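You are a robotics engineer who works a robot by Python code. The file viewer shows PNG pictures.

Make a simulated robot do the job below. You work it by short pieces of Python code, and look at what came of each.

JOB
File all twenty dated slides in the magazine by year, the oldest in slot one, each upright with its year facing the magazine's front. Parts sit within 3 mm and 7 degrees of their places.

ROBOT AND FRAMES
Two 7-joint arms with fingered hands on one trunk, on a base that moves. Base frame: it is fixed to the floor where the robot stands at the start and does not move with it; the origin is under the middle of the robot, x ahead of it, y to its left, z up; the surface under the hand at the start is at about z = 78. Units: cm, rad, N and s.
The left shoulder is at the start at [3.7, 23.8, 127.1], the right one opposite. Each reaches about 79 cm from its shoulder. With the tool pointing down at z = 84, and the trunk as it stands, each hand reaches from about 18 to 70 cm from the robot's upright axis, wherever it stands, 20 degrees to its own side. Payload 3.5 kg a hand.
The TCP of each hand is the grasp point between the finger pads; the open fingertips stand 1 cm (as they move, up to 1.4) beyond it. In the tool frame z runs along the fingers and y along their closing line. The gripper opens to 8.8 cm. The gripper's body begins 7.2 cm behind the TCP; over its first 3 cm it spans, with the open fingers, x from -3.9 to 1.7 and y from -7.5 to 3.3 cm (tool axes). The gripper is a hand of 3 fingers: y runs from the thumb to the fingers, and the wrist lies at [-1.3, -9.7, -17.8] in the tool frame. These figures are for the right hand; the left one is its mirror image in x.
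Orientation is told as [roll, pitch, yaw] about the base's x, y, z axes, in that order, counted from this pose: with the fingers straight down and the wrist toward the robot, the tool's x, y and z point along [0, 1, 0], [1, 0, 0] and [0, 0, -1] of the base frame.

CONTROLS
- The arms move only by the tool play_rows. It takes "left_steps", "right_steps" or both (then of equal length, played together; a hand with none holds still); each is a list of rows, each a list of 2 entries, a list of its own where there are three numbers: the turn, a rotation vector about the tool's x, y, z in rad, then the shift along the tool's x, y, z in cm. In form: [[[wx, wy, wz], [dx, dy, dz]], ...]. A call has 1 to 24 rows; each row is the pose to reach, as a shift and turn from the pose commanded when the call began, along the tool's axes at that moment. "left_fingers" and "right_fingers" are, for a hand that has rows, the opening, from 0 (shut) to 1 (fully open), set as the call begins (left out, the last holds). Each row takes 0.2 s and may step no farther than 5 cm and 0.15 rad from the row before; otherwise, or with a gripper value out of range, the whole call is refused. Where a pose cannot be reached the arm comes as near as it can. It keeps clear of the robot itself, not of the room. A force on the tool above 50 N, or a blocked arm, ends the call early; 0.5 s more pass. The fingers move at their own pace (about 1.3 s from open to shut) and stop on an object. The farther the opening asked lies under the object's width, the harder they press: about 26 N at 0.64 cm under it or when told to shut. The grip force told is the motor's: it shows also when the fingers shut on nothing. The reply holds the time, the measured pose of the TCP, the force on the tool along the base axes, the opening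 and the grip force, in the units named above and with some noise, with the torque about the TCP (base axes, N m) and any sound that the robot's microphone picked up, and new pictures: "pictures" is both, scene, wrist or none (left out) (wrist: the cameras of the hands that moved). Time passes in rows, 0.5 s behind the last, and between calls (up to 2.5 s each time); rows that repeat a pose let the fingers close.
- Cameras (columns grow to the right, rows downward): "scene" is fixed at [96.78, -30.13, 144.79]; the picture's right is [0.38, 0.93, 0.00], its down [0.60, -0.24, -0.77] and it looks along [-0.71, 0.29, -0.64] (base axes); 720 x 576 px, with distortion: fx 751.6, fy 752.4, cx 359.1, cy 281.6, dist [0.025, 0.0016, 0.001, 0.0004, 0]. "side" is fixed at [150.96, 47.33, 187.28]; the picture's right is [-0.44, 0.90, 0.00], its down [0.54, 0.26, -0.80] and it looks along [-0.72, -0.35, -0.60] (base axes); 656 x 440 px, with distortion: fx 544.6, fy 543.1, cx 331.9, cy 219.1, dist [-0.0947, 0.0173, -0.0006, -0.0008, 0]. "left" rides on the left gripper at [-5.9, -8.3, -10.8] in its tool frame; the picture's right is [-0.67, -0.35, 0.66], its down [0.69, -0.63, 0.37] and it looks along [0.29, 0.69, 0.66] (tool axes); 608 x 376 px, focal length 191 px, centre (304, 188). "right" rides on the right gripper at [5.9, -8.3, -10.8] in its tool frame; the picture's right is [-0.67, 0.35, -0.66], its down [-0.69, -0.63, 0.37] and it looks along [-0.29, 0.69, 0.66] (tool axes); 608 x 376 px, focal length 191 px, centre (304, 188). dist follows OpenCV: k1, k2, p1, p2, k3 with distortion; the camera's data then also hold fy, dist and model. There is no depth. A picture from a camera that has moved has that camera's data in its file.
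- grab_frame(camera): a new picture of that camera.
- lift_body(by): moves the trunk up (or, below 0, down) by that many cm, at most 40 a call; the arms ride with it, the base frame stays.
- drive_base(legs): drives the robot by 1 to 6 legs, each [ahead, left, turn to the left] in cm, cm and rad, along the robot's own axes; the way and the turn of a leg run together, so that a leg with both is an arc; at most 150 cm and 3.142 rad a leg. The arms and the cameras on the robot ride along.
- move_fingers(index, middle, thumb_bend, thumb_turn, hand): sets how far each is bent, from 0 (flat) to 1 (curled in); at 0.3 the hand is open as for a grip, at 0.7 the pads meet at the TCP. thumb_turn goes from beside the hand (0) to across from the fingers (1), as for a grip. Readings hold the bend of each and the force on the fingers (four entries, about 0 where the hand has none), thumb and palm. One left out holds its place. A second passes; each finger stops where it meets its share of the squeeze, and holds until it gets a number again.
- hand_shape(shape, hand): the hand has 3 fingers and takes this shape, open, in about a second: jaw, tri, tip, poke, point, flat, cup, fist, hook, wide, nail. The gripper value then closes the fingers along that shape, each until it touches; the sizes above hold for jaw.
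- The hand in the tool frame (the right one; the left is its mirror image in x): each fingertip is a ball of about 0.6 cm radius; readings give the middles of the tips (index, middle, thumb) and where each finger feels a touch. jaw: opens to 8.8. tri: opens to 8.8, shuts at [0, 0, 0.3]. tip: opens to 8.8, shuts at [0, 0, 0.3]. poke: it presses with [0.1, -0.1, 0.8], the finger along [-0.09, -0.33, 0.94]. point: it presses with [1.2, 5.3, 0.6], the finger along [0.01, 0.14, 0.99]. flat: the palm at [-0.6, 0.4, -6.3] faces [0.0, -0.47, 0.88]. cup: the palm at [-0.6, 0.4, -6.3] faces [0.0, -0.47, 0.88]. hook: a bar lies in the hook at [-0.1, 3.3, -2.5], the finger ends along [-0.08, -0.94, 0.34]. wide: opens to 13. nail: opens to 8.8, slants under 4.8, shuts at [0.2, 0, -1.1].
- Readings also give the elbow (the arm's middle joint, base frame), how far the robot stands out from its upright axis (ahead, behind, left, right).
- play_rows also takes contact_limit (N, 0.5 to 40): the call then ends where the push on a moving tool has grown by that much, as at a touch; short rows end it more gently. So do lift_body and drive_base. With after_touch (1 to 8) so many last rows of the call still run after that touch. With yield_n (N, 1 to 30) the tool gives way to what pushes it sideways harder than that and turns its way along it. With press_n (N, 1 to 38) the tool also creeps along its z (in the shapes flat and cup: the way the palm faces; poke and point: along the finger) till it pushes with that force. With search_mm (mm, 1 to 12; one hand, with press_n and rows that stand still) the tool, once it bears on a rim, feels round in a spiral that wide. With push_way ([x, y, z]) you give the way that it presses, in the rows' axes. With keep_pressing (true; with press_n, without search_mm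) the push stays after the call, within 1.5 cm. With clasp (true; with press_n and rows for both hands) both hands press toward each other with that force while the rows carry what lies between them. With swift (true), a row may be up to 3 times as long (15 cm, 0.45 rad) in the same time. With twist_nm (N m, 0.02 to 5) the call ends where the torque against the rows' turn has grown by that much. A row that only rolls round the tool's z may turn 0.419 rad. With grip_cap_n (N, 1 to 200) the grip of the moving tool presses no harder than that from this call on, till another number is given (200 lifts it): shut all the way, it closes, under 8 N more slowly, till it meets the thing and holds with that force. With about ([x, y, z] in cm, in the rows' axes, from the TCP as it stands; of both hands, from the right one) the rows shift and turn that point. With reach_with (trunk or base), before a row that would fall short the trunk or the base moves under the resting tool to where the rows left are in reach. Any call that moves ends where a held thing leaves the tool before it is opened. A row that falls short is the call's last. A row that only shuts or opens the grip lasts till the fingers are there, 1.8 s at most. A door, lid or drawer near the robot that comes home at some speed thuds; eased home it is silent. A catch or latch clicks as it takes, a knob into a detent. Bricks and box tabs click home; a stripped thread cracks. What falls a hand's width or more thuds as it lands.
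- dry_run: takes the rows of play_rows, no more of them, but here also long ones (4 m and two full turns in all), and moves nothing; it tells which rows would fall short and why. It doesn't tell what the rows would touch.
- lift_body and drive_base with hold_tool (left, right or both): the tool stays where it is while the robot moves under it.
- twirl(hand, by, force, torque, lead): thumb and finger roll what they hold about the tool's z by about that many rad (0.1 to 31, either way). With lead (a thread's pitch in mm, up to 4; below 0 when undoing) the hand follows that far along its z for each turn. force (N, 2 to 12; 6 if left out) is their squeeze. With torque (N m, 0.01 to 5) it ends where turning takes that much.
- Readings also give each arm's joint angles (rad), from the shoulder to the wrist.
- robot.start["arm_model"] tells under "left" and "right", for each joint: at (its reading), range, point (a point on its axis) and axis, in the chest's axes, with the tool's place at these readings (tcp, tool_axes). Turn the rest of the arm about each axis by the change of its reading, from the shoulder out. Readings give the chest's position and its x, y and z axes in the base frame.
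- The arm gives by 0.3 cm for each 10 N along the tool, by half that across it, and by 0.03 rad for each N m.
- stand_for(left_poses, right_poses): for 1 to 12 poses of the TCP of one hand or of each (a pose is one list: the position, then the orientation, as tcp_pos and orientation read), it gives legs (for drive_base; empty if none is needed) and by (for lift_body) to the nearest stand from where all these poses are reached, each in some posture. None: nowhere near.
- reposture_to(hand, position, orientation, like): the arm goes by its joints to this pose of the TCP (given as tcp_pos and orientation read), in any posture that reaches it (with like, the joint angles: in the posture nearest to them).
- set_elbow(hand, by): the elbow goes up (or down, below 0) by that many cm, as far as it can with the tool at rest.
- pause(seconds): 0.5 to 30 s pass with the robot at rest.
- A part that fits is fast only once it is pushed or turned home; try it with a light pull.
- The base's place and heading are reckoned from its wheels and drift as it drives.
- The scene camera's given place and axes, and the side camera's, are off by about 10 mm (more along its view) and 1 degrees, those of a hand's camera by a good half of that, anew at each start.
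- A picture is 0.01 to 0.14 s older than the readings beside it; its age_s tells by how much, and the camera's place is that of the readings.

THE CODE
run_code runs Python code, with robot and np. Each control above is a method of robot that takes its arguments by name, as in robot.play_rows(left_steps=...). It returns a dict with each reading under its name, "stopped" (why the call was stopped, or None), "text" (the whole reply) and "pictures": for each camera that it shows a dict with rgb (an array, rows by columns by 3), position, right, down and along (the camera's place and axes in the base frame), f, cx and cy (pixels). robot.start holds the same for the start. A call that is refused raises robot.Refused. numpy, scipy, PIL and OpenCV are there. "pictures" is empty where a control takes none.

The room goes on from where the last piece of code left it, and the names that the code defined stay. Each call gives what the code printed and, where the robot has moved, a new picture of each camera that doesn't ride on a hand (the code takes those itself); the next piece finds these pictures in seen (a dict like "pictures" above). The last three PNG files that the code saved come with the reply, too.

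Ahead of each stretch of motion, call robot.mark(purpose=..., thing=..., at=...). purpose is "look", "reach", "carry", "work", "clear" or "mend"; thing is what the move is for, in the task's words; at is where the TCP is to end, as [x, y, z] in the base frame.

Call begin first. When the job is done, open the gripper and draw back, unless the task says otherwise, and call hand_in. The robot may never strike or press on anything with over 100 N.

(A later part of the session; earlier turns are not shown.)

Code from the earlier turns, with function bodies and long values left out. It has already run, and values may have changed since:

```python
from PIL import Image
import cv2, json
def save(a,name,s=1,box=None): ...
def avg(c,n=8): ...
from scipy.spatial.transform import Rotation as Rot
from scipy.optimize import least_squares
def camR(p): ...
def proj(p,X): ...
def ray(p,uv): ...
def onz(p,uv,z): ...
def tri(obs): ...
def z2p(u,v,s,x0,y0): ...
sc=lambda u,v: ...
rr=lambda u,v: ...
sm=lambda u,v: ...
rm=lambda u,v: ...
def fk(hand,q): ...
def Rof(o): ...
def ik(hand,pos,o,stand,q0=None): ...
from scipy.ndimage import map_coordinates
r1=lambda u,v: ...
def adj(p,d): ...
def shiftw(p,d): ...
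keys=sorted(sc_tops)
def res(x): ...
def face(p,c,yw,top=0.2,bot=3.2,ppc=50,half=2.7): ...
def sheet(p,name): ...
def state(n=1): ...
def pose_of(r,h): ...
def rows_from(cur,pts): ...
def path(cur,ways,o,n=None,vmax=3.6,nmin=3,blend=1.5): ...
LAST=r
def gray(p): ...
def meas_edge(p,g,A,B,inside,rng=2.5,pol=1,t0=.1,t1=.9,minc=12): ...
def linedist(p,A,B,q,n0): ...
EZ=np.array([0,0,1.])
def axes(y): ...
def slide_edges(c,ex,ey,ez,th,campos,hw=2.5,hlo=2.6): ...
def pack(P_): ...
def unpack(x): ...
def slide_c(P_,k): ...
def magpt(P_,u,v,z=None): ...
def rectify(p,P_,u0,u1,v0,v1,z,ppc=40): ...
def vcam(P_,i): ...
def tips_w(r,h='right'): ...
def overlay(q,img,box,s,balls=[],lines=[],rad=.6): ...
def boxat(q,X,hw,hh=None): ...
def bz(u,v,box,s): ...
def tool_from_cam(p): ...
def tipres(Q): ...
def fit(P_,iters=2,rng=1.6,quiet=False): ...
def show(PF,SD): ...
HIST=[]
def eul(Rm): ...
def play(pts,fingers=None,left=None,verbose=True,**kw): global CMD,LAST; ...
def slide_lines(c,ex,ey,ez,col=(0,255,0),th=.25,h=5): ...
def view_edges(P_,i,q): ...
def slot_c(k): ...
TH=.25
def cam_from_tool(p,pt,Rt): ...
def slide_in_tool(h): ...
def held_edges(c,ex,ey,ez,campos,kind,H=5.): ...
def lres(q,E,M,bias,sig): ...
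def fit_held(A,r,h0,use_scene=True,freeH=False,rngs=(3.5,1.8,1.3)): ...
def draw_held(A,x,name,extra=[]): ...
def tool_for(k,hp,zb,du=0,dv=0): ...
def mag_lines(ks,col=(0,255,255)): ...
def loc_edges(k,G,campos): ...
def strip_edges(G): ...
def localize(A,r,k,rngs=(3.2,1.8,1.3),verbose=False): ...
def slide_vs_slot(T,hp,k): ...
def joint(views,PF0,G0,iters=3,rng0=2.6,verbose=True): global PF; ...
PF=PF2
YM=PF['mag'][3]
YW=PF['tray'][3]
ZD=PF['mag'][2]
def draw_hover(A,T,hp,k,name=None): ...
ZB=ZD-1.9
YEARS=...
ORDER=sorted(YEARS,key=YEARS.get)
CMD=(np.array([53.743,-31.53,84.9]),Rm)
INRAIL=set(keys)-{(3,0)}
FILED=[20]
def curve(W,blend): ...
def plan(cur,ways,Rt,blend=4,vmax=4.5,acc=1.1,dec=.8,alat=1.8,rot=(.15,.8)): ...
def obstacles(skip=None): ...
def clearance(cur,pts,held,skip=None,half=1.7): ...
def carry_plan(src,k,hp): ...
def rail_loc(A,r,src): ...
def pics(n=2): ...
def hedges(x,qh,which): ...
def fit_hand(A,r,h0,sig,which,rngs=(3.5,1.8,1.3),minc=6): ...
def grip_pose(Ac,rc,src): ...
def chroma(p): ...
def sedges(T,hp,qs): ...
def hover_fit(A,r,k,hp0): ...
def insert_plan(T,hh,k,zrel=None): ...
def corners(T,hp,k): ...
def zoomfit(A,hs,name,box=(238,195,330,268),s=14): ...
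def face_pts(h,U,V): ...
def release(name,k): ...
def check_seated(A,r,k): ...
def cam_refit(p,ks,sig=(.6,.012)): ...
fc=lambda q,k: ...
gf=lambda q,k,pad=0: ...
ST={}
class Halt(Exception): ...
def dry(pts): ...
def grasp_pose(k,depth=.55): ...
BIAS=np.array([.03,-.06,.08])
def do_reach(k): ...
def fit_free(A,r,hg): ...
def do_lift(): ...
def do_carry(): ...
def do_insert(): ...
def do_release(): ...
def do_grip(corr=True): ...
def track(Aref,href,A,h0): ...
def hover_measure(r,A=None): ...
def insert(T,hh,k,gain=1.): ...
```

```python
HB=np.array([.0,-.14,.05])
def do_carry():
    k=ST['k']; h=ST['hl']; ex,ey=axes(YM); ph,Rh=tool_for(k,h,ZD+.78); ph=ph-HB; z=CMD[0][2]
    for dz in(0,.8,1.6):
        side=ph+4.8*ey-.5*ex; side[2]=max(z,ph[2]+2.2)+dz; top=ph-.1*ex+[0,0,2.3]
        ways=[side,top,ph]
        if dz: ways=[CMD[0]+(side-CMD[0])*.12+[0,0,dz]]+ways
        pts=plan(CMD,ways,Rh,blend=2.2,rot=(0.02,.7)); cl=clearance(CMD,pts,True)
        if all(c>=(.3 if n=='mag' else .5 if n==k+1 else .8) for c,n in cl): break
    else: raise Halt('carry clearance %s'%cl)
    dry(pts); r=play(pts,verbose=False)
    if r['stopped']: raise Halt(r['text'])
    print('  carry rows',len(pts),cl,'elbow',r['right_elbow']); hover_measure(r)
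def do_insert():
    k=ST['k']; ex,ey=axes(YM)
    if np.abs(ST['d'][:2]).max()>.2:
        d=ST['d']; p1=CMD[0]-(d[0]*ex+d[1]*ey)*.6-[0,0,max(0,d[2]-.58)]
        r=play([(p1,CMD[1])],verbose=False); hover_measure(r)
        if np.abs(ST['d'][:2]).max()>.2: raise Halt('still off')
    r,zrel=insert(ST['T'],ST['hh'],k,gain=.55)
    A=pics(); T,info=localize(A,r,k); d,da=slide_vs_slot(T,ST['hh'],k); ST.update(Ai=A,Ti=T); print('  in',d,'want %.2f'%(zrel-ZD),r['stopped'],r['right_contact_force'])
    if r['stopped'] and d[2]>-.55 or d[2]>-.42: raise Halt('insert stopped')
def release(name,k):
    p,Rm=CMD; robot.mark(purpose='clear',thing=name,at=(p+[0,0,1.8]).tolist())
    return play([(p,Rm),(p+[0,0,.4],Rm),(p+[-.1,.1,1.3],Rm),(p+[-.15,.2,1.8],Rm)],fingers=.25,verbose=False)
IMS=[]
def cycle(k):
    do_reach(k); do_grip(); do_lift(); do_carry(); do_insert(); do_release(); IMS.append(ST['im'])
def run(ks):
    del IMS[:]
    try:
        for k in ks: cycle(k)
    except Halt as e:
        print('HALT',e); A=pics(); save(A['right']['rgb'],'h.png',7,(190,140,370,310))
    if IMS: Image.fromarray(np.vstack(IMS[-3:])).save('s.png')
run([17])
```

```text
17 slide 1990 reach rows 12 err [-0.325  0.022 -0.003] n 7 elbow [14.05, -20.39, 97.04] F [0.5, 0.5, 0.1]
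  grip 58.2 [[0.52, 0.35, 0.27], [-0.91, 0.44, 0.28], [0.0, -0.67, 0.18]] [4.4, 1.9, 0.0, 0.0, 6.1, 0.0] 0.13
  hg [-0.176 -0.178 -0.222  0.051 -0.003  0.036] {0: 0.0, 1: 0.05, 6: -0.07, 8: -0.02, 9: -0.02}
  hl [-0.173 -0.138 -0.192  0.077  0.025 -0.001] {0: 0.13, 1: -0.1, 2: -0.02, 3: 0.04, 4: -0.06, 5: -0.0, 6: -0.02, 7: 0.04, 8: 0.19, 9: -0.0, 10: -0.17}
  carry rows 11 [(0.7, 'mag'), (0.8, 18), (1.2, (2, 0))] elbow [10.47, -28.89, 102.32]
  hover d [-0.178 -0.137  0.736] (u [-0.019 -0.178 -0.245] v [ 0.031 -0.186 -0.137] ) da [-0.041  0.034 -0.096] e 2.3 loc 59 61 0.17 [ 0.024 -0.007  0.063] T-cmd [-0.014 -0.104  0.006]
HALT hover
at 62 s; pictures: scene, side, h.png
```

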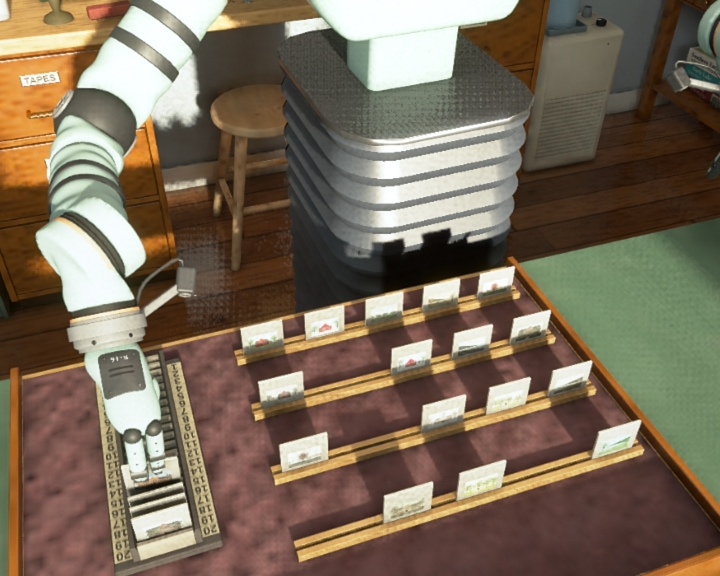

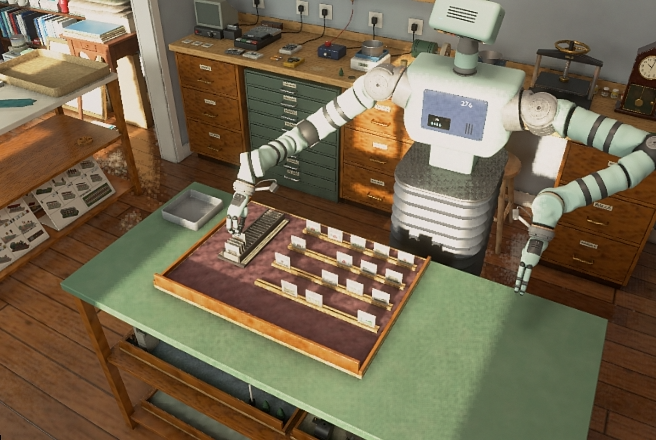

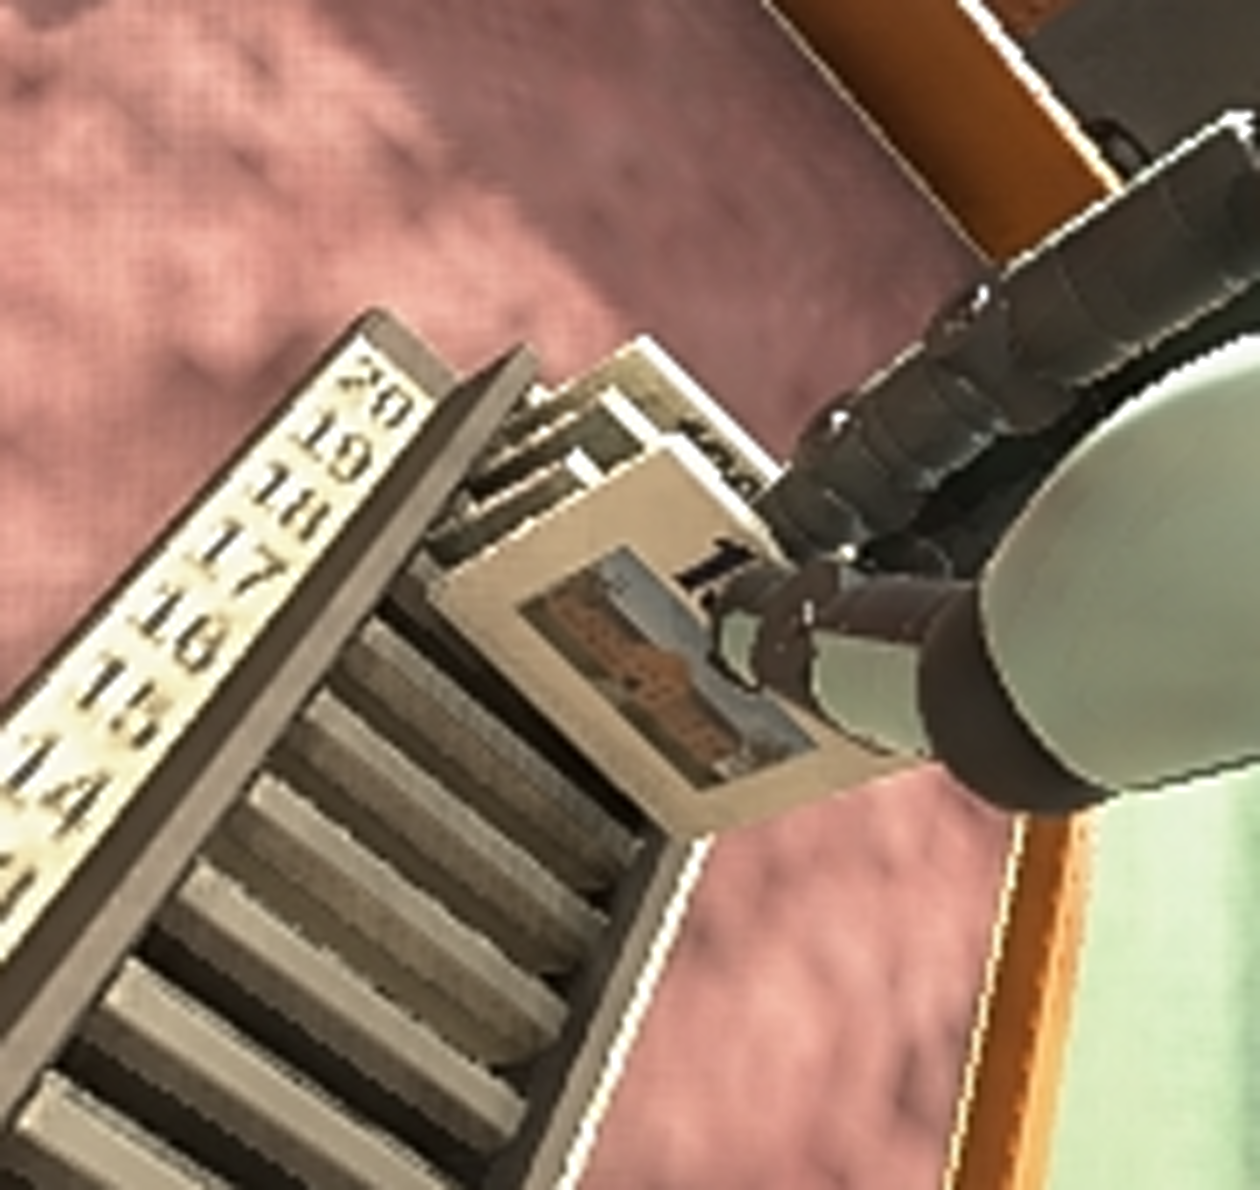

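```python
for nm_ in('rl','rh'):
    r_=ST[nm_]; print(r_['t'],r_['right_fingertips'],r_['right_finger forces'],r_['right_gripper_force'],r_['right_gripper_width'],r_['right_touch'])
print(ST['hl'],ST['hh'])
zoomfit(ST['Al'],[(ST['hl'],(0,255,0))],'a.png',s=10,box=(238,190,338,272)); zoomfit(ST['Ah'],[(ST['hl'],(0,255,0)),(ST['hh'],(255,0,255))],'b.png',s=10,box=(238,190,338,272))
def rail_check(A):
    qs=adj(A['scene'],PF['ds']); ex,ey=axes(YW); o={}
    for k in sorted(INRAIL):
        E=slide_edges(slide_c(PF,k),ex,ey,EZ,TH,qs['position'],hlo=2); M=[meas_edge(qs,gray(A['scene']),*e,rng=4,t0=0,t1=1) for e in E]
        rs=lres(qs,E,M,0,1); o[k]=np.round(rs,1).tolist()
    return o
print(rail_check(ST['Ah']))
draw_hover(ST['Ah'],ST['T'],ST['hh'],17,'c.png');
```

```text
59.7 [[0.62, 0.34, 0.28], [-0.91, 0.44, 0.28], [0.0, -0.67, 0.18]] [5.3, 3.1, 0.1, 0.0, 8.3, 0.0] 9.8 0.02 [[0.5, -0.02, 0.3], [-0.89, -0.06, 0.3], [-0.05, -0.26, 0.16]]
62.3 [[0.37, 0.4, 0.25], [-0.9, 0.26, 0.18], [0.15, -0.71, 0.22]] [6.2, 2.7, 0.0, 0.1, 8.8, 0.0] 10.1 0.05 [[0.49, 0.03, 0.25], [-0.86, -0.09, 0.25], [0.14, -0.3, 0.24]]
[-0.173 -0.138 -0.192  0.077  0.025 -0.001] [-0.173 -0.138 -0.192  0.113 -0.017  0.093]
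{(0, 0): [0.2, 0.1, -0.0, -0.0], (0, 1): [0.1, -1.4, 0.1, 0.1], (0, 2): [0.1, -1.5, 0.2, 0.1], (0, 3): [0.1, -1.4, 0.1, 0.3], (0, 4): [-1.4, -0.0, 0.3, 0.2], (1, 0): [0.2, 0.2, 0.1, 0.3], (1, 2): [0.2, 0.2, 0.1, 0.3], (1, 3): [0.2, 0.2, 0.1, 0.3], (1, 4): [0.3, 0.3, 0.3, 0.2], (2, 0): [0.2, 0.3, -0.2, -0.1], (2, 2): [0.2, 0.3, 0.1, 0.3], (2, 3): [0.2, 0.3, 0.3, 0.3], (2, 4): [0.3, 0.2, 0.5, 0.4], (3, 1): [0.3, 0.3, 0.1, 0.3], (3, 2): [0.2, 0.3, 0.4, 0.3], (3, 4): [0.3, 0.3, 0.5, 0.5]}
at 62 s; pictures: a.png, b.png, c.png
```

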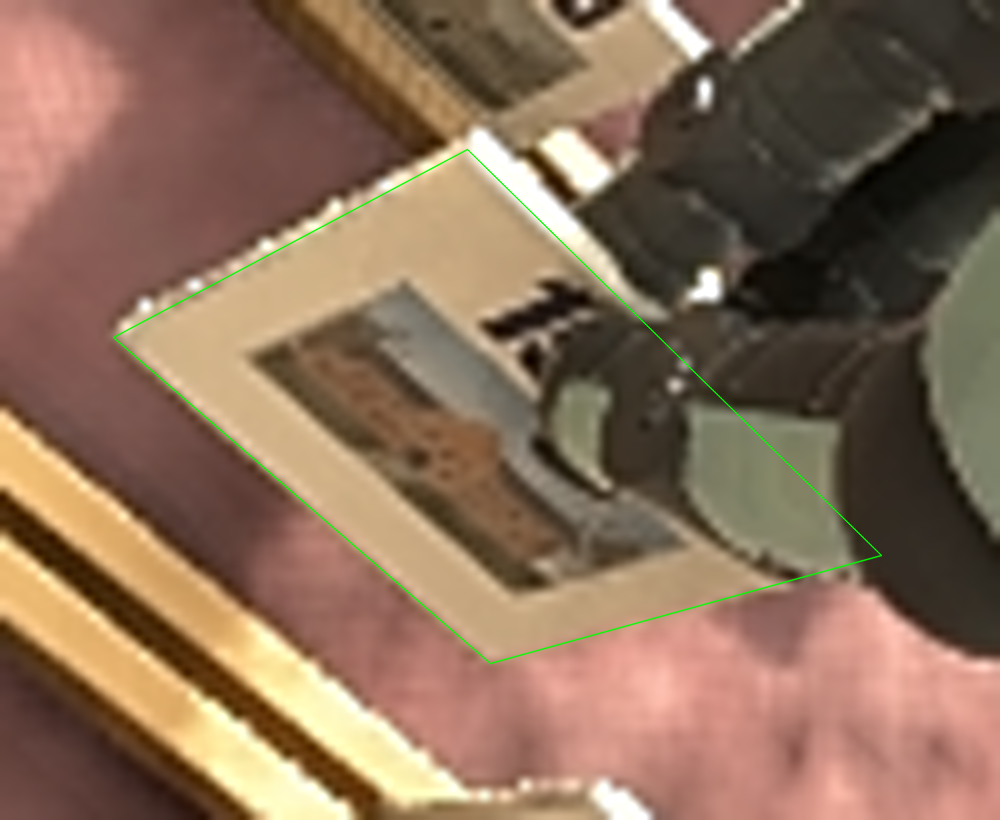

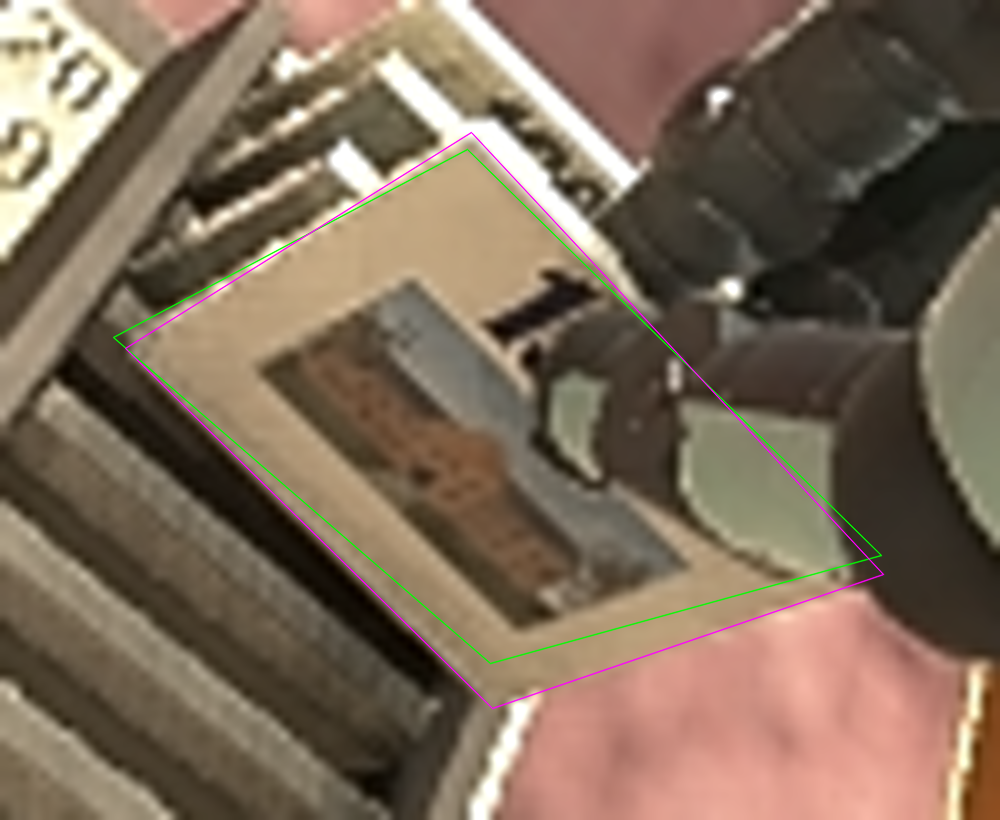

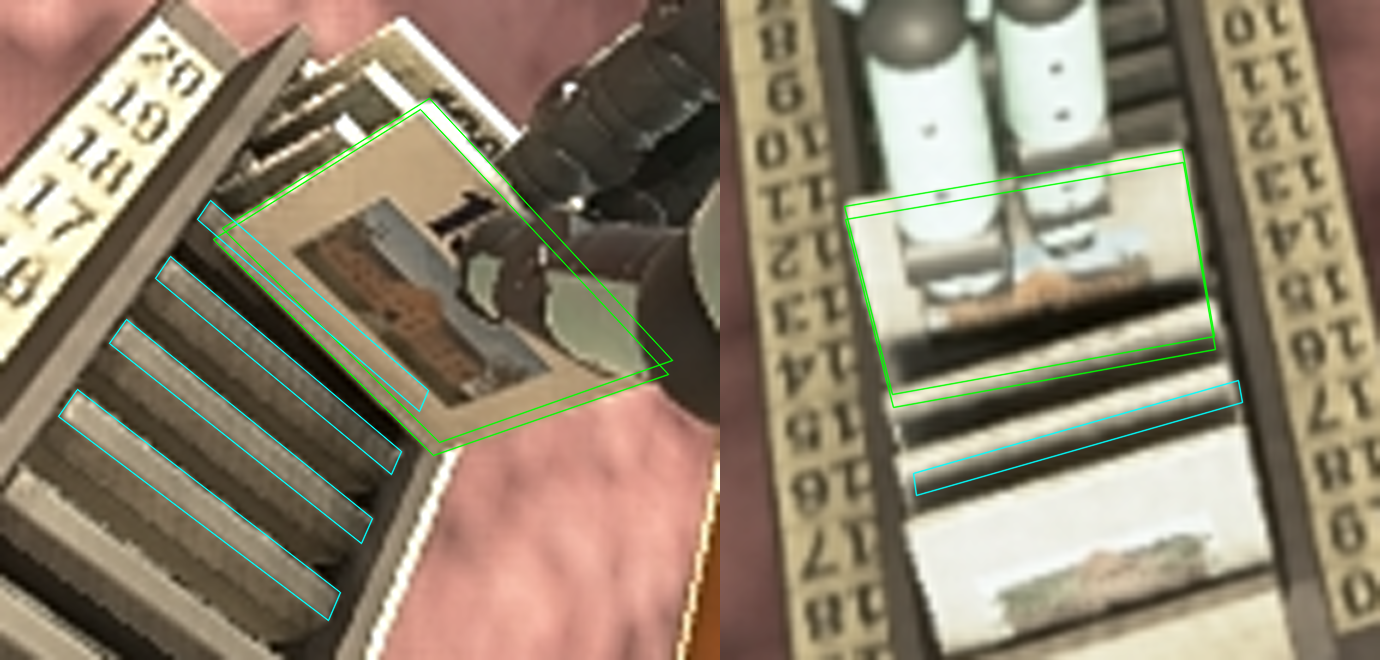

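```python
def hover_measure(r,A=None):
    k=ST['k']; A=A or pics(3); T,info=localize(A,r,k); hl=ST['hl']; ht,e=track(ST['Al'],hl,A,hl); ht,e=track(ST['Al'],hl,A,ht)
    try: he=hover_fit(A,r,k,ht)[1]
    except Exception as ex_: he=ht
    cs=[corners(T,h,k) for h in(hl,ht,he)]; moved=np.abs(cs[1]-cs[0]).max(); agree=np.abs(cs[2]-cs[1]).max()
    if moved<.1: hh=(hl+ht+he)/3 if agree<.12 else (hl+ht)/2
    else: hh=(ht+he)/2 if agree<.15 else ht
    d,da=slide_vs_slot(T,hh,k); cn=corners(T,hh,k)
    ST.update(Ah=A,T=T,hh=hh,d=d,da=da,rh=r,cn=cn); print('  hover d',d,'da',da,'moved %.2f agree %.2f e %.1f'%(moved,agree,e),'loc',info['n'],info['N'],'%.2f'%info['med'],info['d'][:3],'T-cmd',T[0]-CMD[0])
    if info['med']>.35 or info['n']<.6*info['N'] or np.abs(da).max()>.15 or np.abs(d[:2]).max()>.6 or cn[:,2].min()<.36 or e>3.5: raise Halt('hover')
def needs_fix(): return np.abs(ST['d'][:2]).max()>.2 or np.any(np.abs(ST['da'])>[.03,.045,.04])
def resquare():
    k=ST['k']; T=ST['T']; hh=ST['hh']; d=ST['d']; ex,ey=axes(YM)
    if np.any(np.abs(ST['da'])>[.02,.03,.025]):
        p_,R_=tool_for(k,hh,ZD+.72); R_=CMD[1]@T[1].T@R_; p_=p_-(T[0]-CMD[0])*.4-HB*.4
        Rh=CMD[1]@Rot.from_rotvec(Rot.from_matrix(CMD[1].T@R_).as_rotvec()*.55).as_matrix()
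        pts=[((CMD[0]+p_)/2+[0,0,.25],Rh),(p_+[0,0,.25],R_),(p_,R_)]
    else: pts=[(CMD[0]-(d[0]*ex+d[1]*ey)*.6-[0,0,max(0,d[2]-.6)],CMD[1])]
    ST.update(Al=ST['Ah'],hl=hh); r=play(pts,verbose=False); hover_measure(r)
def do_insert():
    k=ST['k']
    for i in range(2):
        if needs_fix(): resquare()
    if needs_fix(): raise Halt('still off')
    r,zrel=insert(ST['T'],ST['hh'],k,gain=.55)
    A=pics(); T,info=localize(A,r,k); d,da=slide_vs_slot(T,ST['hh'],k); ST.update(Ai=A,Ti=T); print('  in',d,'want %.2f'%(zrel-ZD),r['stopped'],r['right_contact_force'])
    if r['stopped'] and d[2]>-.55 or d[2]>-.42: raise Halt('insert stopped')
    hi,e=track(ST['Ah'],ST['hh'],A,ST['hh']); ci=corners(T,hi,k); print('  corners',ci.ravel())
    if np.abs(ci[:,0]).max()>.35 or ci[:,2].max()>-.3: raise Halt('slide not in the slot?')
try:
    hover_measure(ST['rh'],ST['Ah']); do_insert(); draw_hover(ST['Ai'],ST['Ti'],ST['hh'],17,'a.png'); do_release(); Image.fromarray(ST['im']).save('b.png')
except Halt as e: print('HALT',e); A=pics(); save(A['right']['rgb'],'h.png',7,(190,140,370,310))
```

```text
hover d [-0.211 -0.161  0.741] da [-0.042  0.036 -0.096] moved 0.40 agree 0.10 e 1.9 loc 59 61 0.17 [ 0.024 -0.007  0.063] T-cmd [-0.014 -0.104  0.006]
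  hover d [ 0.018 -0.05   0.774] da [-0.009 -0.001 -0.001] moved 0.06 agree 0.05 e 1.4 loc 57 61 0.20 [0.027 0.003 0.105] T-cmd [ 0.018 -0.104  0.065]
  in [-0.113 -0.005 -0.042] want -0.80 stopped in row 5 (right hand): the force on the tool changed by as much as was asked; the commanded pose now lies on the row's line, as far along as the tool got [-0.5, 0.1, 0.1]
HALT insert stopped
at 65 s; pictures: scene, side, h.png
```

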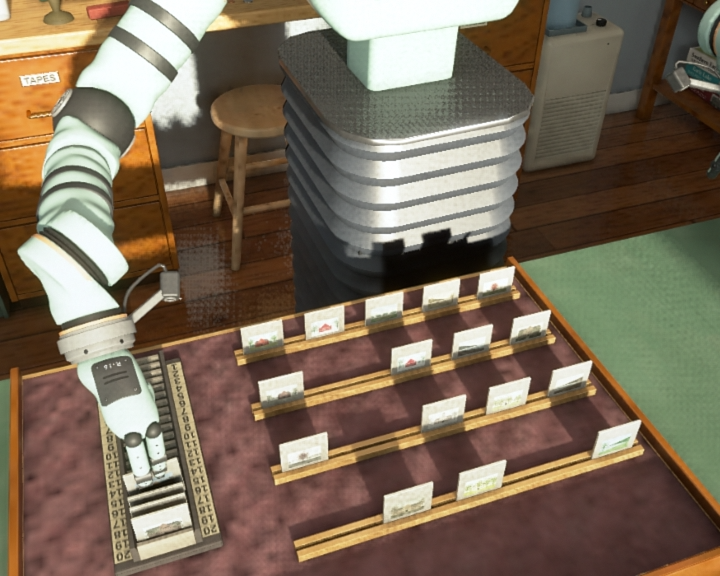

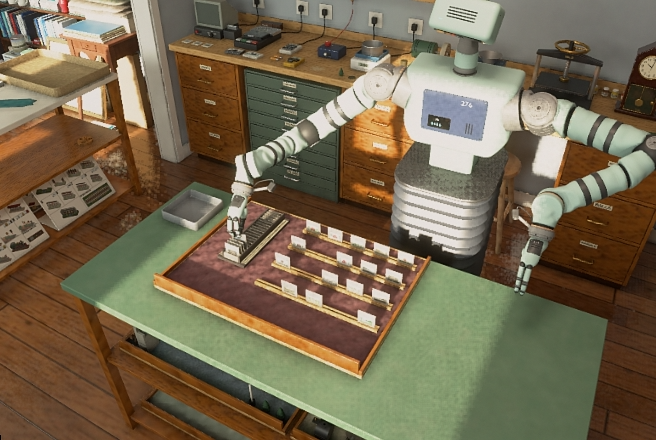

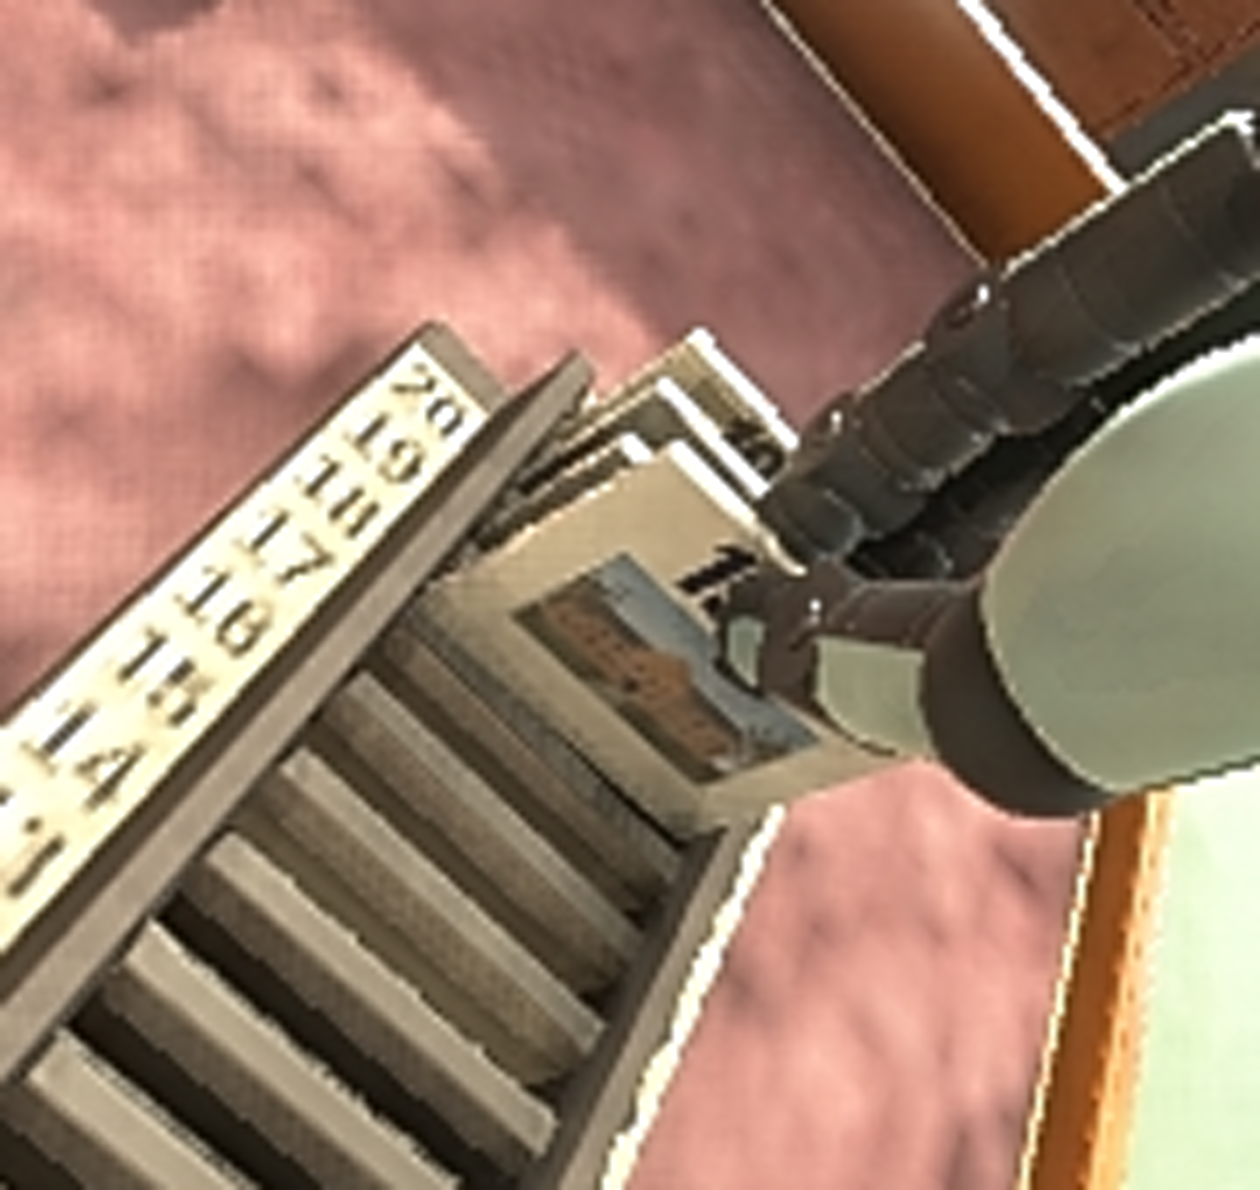

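```python
A=ST['Ai']; T=ST['Ti']; hi,e=track(ST['Ah'],ST['hh'],A,ST['hh']); print(ST['hh'],hi,e,corners(T,hi,17),corners(T,ST['hh'],17),sep='\n')
print(LAST['text'])
for c_,r_ in HIST[-3:]: print(c_[0],eul(c_[1]),r_['right_tcp_pos'],r_['right_orientation'],r_['right_joint angles'],r_['right_fingertips'])
draw_hover(A,T,hi,17,'a.png'); zoomfit(A,[(ST['hh'],(0,255,0)),(hi,(255,0,255))],'b.png',s=12,box=(238,190,338,272))
```

```text
[-0.176 -0.143 -0.2    0.113 -0.027  0.094]
[-0.182 -0.165 -0.222  0.128  0.001  0.035]
2.829186507851277
[[-0.365  2.601  0.019]
 [-0.072 -2.39  -0.065]]
[[-0.109  2.494 -0.062]
 [-0.116 -2.505 -0.023]]
t: 64.8
left_tcp_pos: [37.03, 48.1, 90.91]
left_orientation: [0.0, 0.001, 0.001]
left_contact_force: [0.4, 0.0, -0.6]
left_ft_torque: [0.03, -0.01, 0.0]
left_gripper_width: 8.75
left_gripper_force: 0.2
left_shape: jaw
left_bend: [0.3, 0.3, 0.3, 0.97]
left_finger forces: [0.0, 0.0, 0.1, 0.0, 0.0, 0.0]
left_fingertips: [[-0.6, 4.92, 0.24], [0.87, 4.97, 0.37], [0.01, -5.01, 0.03]]
left_joint angles: [0.803, 1.566, -1.257, 2.33, 0.766, -1.059, 1.731]
left_elbow: [11.98, 69.99, 122.38]
right_tcp_pos: [50.15, -31.41, 86.94]
right_orientation: [0.016, -0.112, 0.055]
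right_contact_force: [-0.5, 0.1, 0.1]
right_ft_torque: [0.01, 0.0, -0.02]
right_gripper_width: 0.1
right_gripper_force: 10.1
right_shape: jaw
right_bend: [0.71, 0.71, 0.68, 1.0]
right_finger forces: [6.2, 2.6, 0.0, 0.0, 8.9, 0.1]
right_fingertips: [[0.34, 0.28, 0.23], [-0.96, 0.46, 0.25], [-0.08, -0.68, 0.17]]
right_touch: [[0.38, -0.03, 0.37], [-0.92, 0.03, 0.07], [0.05, -0.35, 0.17]]
right_joint angles: [0.253, 0.836, 0.079, 1.422, 1.248, -1.11, 0.124]
right_elbow: [9.91, -28.89, 101.99]
right joints allow a turn about the tool's z of: [2.793, -1.222]
trunk travel left (down, up): [-29.0, 16.4]
robot x, y, heading: [-1.54, 16.66, -0.002]
stands out: [55.2, 23.5, 59.8, 55.8]
chest position: [-1.96, 17.05, 121.32]
chest axes: [[0.9972, 0.0008, -0.0748], [-0.0008, 1.0, 0.0001], [0.0748, -0.0001, 0.9972]]
stopped in row 5 (right hand): the force on the tool changed by as much as was asked; the commanded pose now lies on the row's line, as far along as the tool got
[ 50.188 -31.28   87.818] [-0.025 -0.077 -0.037] [50.22, -31.38, 87.82] [-0.025, -0.076, -0.034] [0.271, 0.836, 0.063, 1.478, 1.119, -1.194, 0.33] [[0.37, 0.4, 0.25], [-0.9, 0.26, 0.18], [0.15, -0.71, 0.22]]
[ 50.18  -31.296  87.801] [ 0.014 -0.117  0.055] [50.25, -31.41, 87.82] [0.016, -0.114, 0.055] [0.258, 0.846, 0.084, 1.435, 1.257, -1.129, 0.14] [[0.37, 0.4, 0.25], [-1.1, 0.33, 0.22], [0.15, -0.71, 0.22]]
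[ 50.15 -31.41  86.94] [ 0.016 -0.112  0.055] [50.15, -31.41, 86.94] [0.016, -0.112, 0.055] [0.253, 0.836, 0.079, 1.422, 1.248, -1.11, 0.124] [[0.34, 0.28, 0.23], [-0.96, 0.46, 0.25], [-0.08, -0.68, 0.17]]
at 65 s; pictures: a.png, b.png
```

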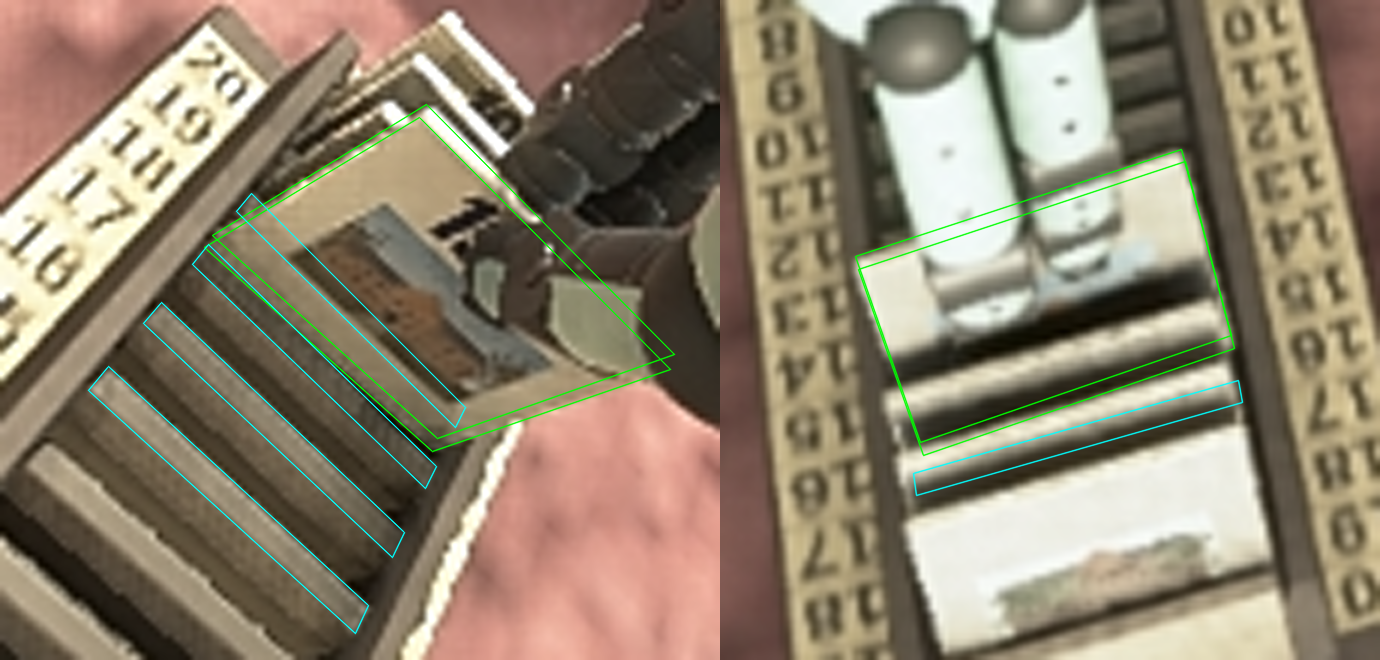

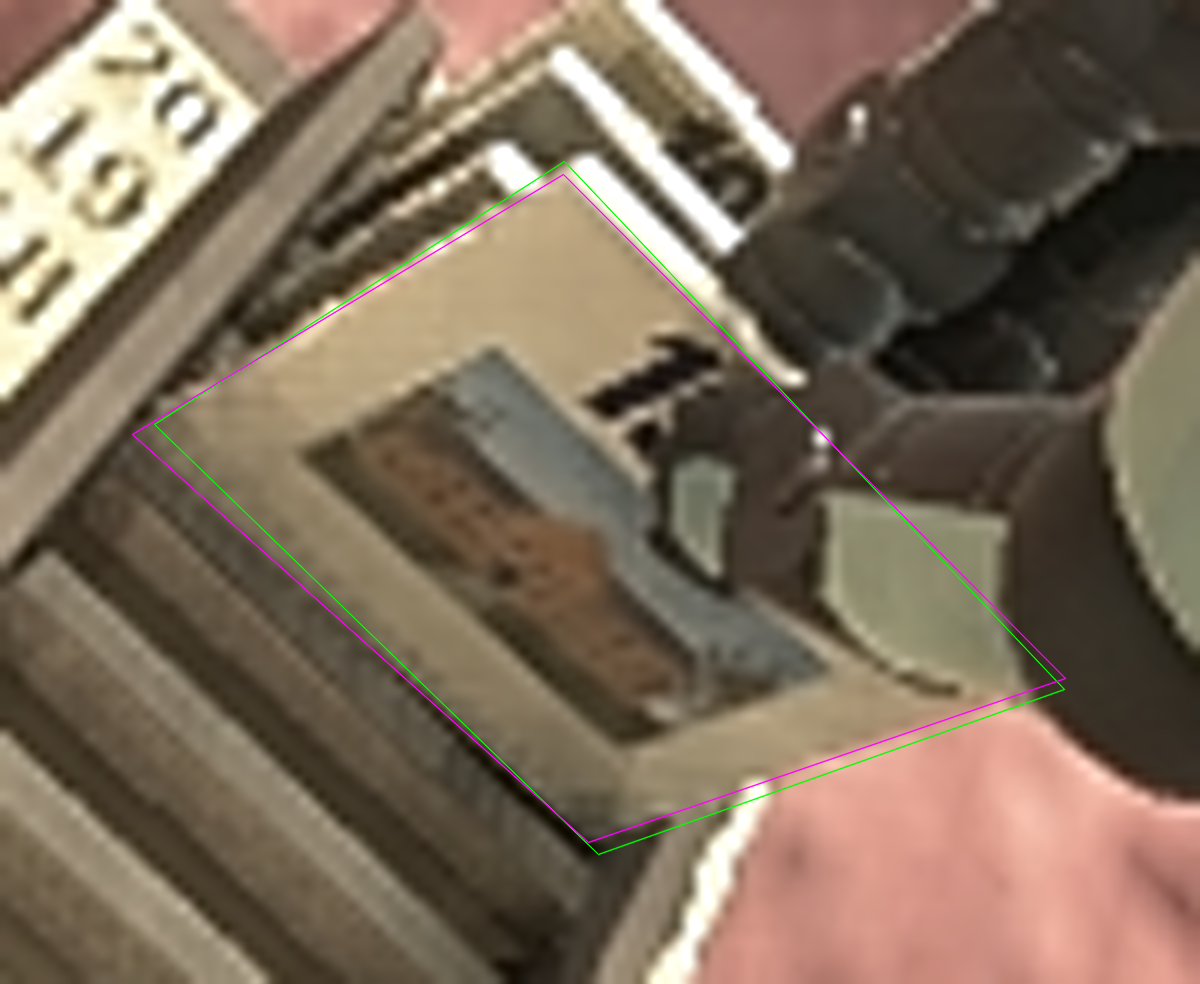

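```python
def mend_from(A,T,hi,k):
    p_,R_=tool_for(k,hi,ZD+.62,du=.04); robot.mark(purpose='mend',thing=ST['name']+', caught on the slot rim',at=p_.tolist())
    p_=p_-np.array([0,-.05,.05]); Rh=CMD[1]@Rot.from_rotvec(Rot.from_matrix(CMD[1].T@R_).as_rotvec()*.55).as_matrix()
    up=CMD[0]+[0,0,.55]; pts=[(up,CMD[1]),((up+p_)/2+[0,0,.3],Rh),(p_+[0,0,.3],R_),(p_,R_)]
    ST.update(Al=A,hl=hi); r=play(pts,verbose=False); print(r['right_fingertips']); hover_measure(r)
    robot.mark(purpose='carry',thing='%s to slot %d'%(ST['name'],k),at=(slot_c(k)+[0,0,4]).tolist())
def insert(T,hh,k,gain=1.):
    d=ST['d']-[.05,0,0]; z0=ZD+d[2]; zrel=ZB+(-hh[2]+.87)+.03; ex,ey=axes(YM); zrel=min(zrel,ZD-.6)
    p1=CMD[0]-gain*(d[0]*ex+d[1]*ey); z1=max(z0-.2,min(z0-.05,ZD+.5)); zs=np.r_[z1,np.linspace(z1,ZD-.3,5)[1:],(zrel+ZD-.3)/2-.05,zrel]
    return play([(p1+[0,0,z-z0],CMD[1]) for z in zs],contact_limit=2.,verbose=False),zrel
try:
    mend_from(A,T,hi,17); draw_hover(ST['Ah'],ST['T'],ST['hh'],17,'a.png')
    do_insert(); print(LAST['right_fingertips']); do_release(); Image.fromarray(ST['im']).save('b.png')
except Halt as e: print('HALT',e); A=pics(); save(A['right']['rgb'],'h.png',7,(190,140,370,310))
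```

```text
[[0.34, 0.28, 0.23], [-0.96, 0.46, 0.25], [-0.08, -0.68, 0.17]]
  hover d [0.022 0.083 0.605] da [ 0.    -0.008  0.002] moved 0.06 agree 0.02 e 2.5 loc 57 61 0.18 [-0.048  0.     0.109] T-cmd [-0.058  0.043  0.026]
  in [ 0.011  0.007 -0.768] want -0.77 None [0.2, 0.4, -0.3]
  corners [ 0.048  2.502 -0.771  0.019 -2.498 -0.768]
[[0.34, 0.28, 0.23], [-0.96, 0.46, 0.25], [0.14, -0.65, 0.19]]
  seated [-0.339 -0.523] [-0.1  -0.05]
at 70 s; pictures: scene, side, a.png, b.png
```

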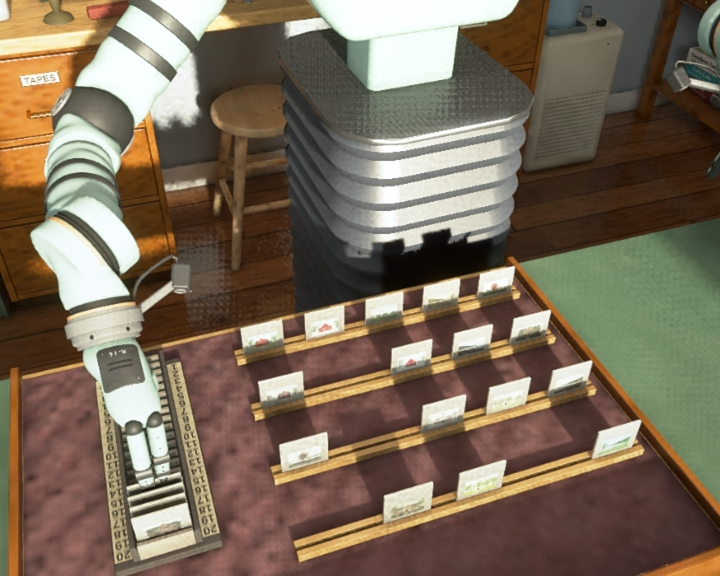

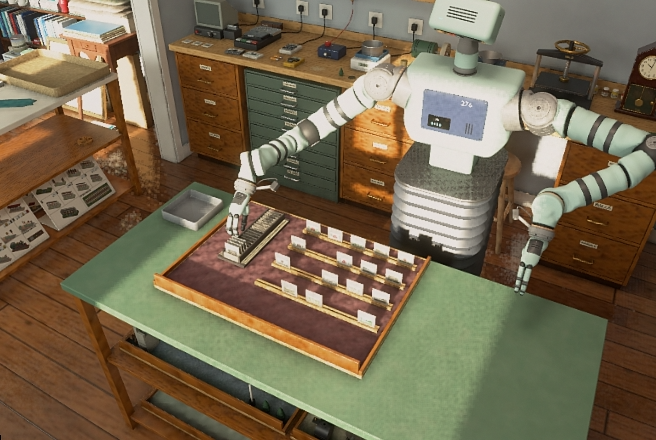

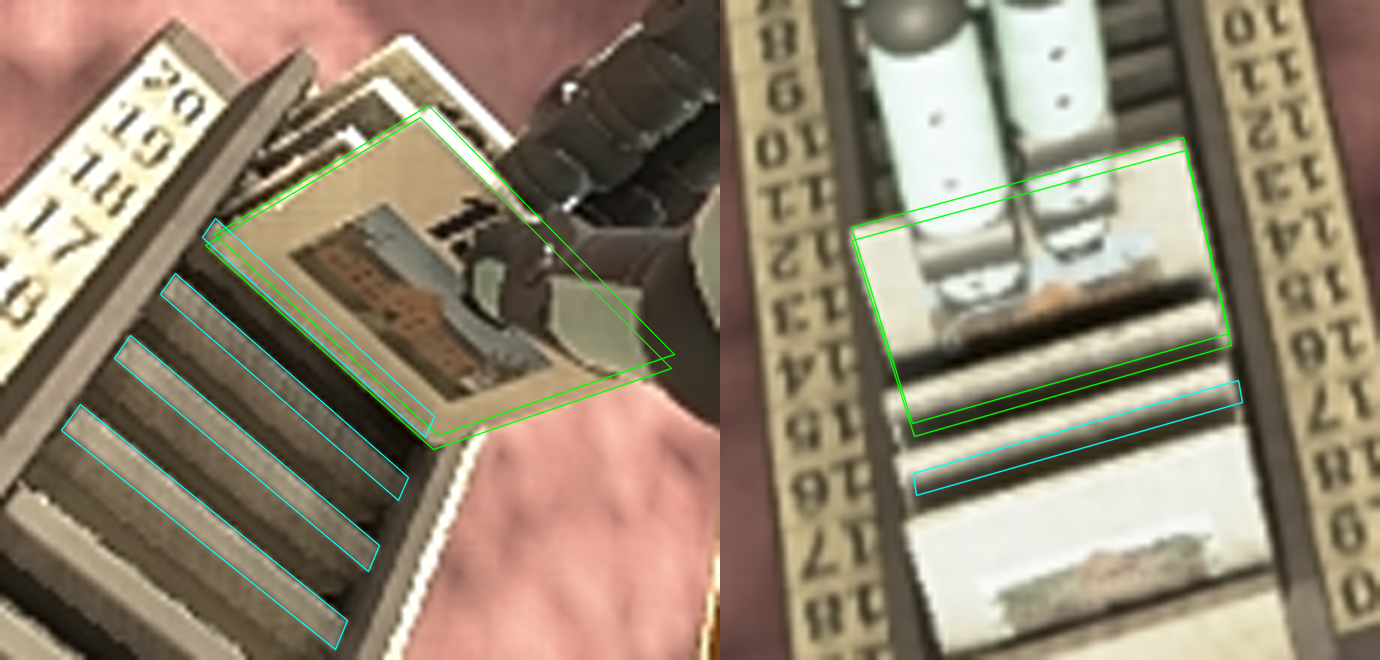

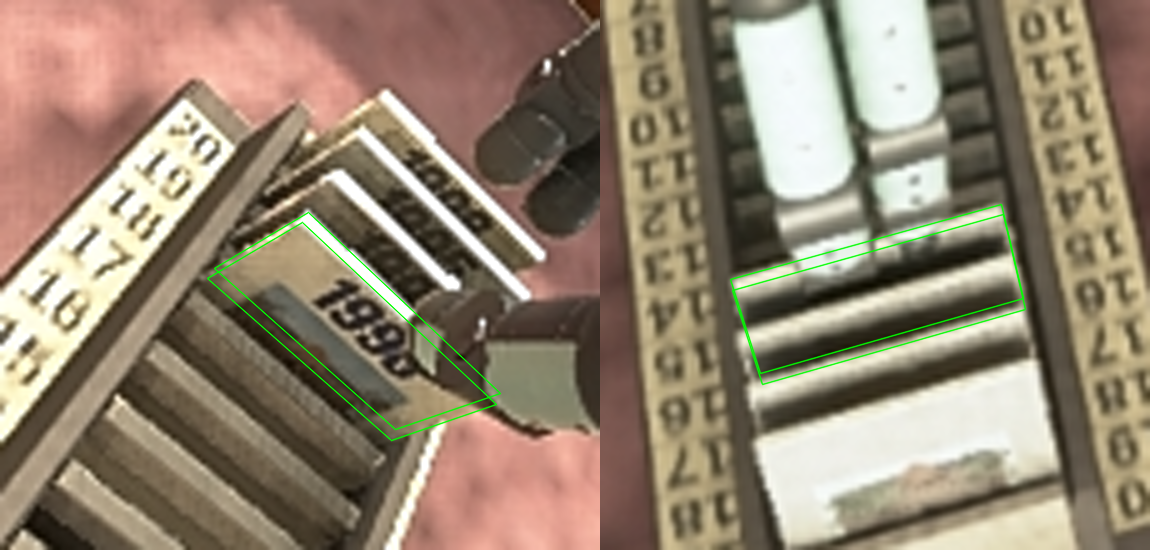

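```python
BIAS=np.array([-.22,-.04,.04]); HB=np.array([-.05,-.12,.07])
_gp=grasp_pose
def grasp_pose(k,depth=.57):
    c=slide_c(PF,k); Rm=Rof([0,0,YW+.005])
    return c-Rm@np.array([-.15,-.17,.28-depth]),Rm
def do_grip(corr=True):
    e=ST['eg']; c=-np.where(np.abs(e)>[.16,.25,.12],e,0)*corr*.8; src=ST['src']
    r=play([(CMD[0]+c,CMD[1])]*(7 if c.any() else 2),fingers=0,grip_cap_n=10,verbose=False)
    if r['right_finger forces'][4]<7.3 and not r['stopped']: print('  (wait)',r['right_finger forces']); r=play([CMD],fingers=0,verbose=False)
    ff=r['right_finger forces']; print('  grip',r['t'],r['right_fingertips'],ff,r['right_gripper_width'])
    if r['stopped'] or ff[4]<4: raise Halt(r['text'])
    A=pics(); hg,rs_=grip_pose(A,r,src); ST.update(Ac=A,hg=hg); print('  hg',hg,rs_)
    if hg[2]>-.05 or hg[2]<-.55: raise Halt('grip depth')
run([16])
```

```text
16 slide 1987 reach rows 10 err [ 0.137  0.125 -0.119] n 4 elbow [12.23, -23.47, 98.19] F [-0.5, 0.5, -0.7]
  grip 74.0 [[0.42, 0.16, 0.3], [-0.95, 0.31, 0.38], [-0.01, -0.89, 0.27]] [8.8, 2.4, 0.0, 0.0, 10.9, 0.0] 0.0
  hg [-0.416 -0.399 -0.319 -0.017  0.     0.027] {0: -0.03, 1: 0.09, 6: -0.04, 8: 0.16, 9: -0.17}
  hl [-0.391 -0.278 -0.309  0.023  0.03  -0.102] {0: 0.07, 1: -0.1, 2: 0.09, 3: -0.08, 4: -0.08, 5: -0.0, 6: -0.21, 7: 0.27, 8: 0.19, 9: -0.19}
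  carry rows 9 [(0.55, 'mag'), (0.58, 17), (1.78, 18)] elbow [10.5, -28.64, 101.81]
  hover d [-0.01  -0.018  0.734] da [-0.018  0.    -0.014] moved 0.08 agree 0.03 e 1.6 loc 56 58 0.14 [-0.043 -0.052 -0.045] T-cmd [-0.05  -0.047  0.014]
  in [-0.025  0.042 -0.701] want -0.68 None [0.1, -0.5, 0.1]
  corners [ 0.014  2.527 -0.749 -0.027 -2.472 -0.65 ]
  seated [-0.326 -0.201] [0.187 0.072]
at 82 s; pictures: scene, side, s.png
```

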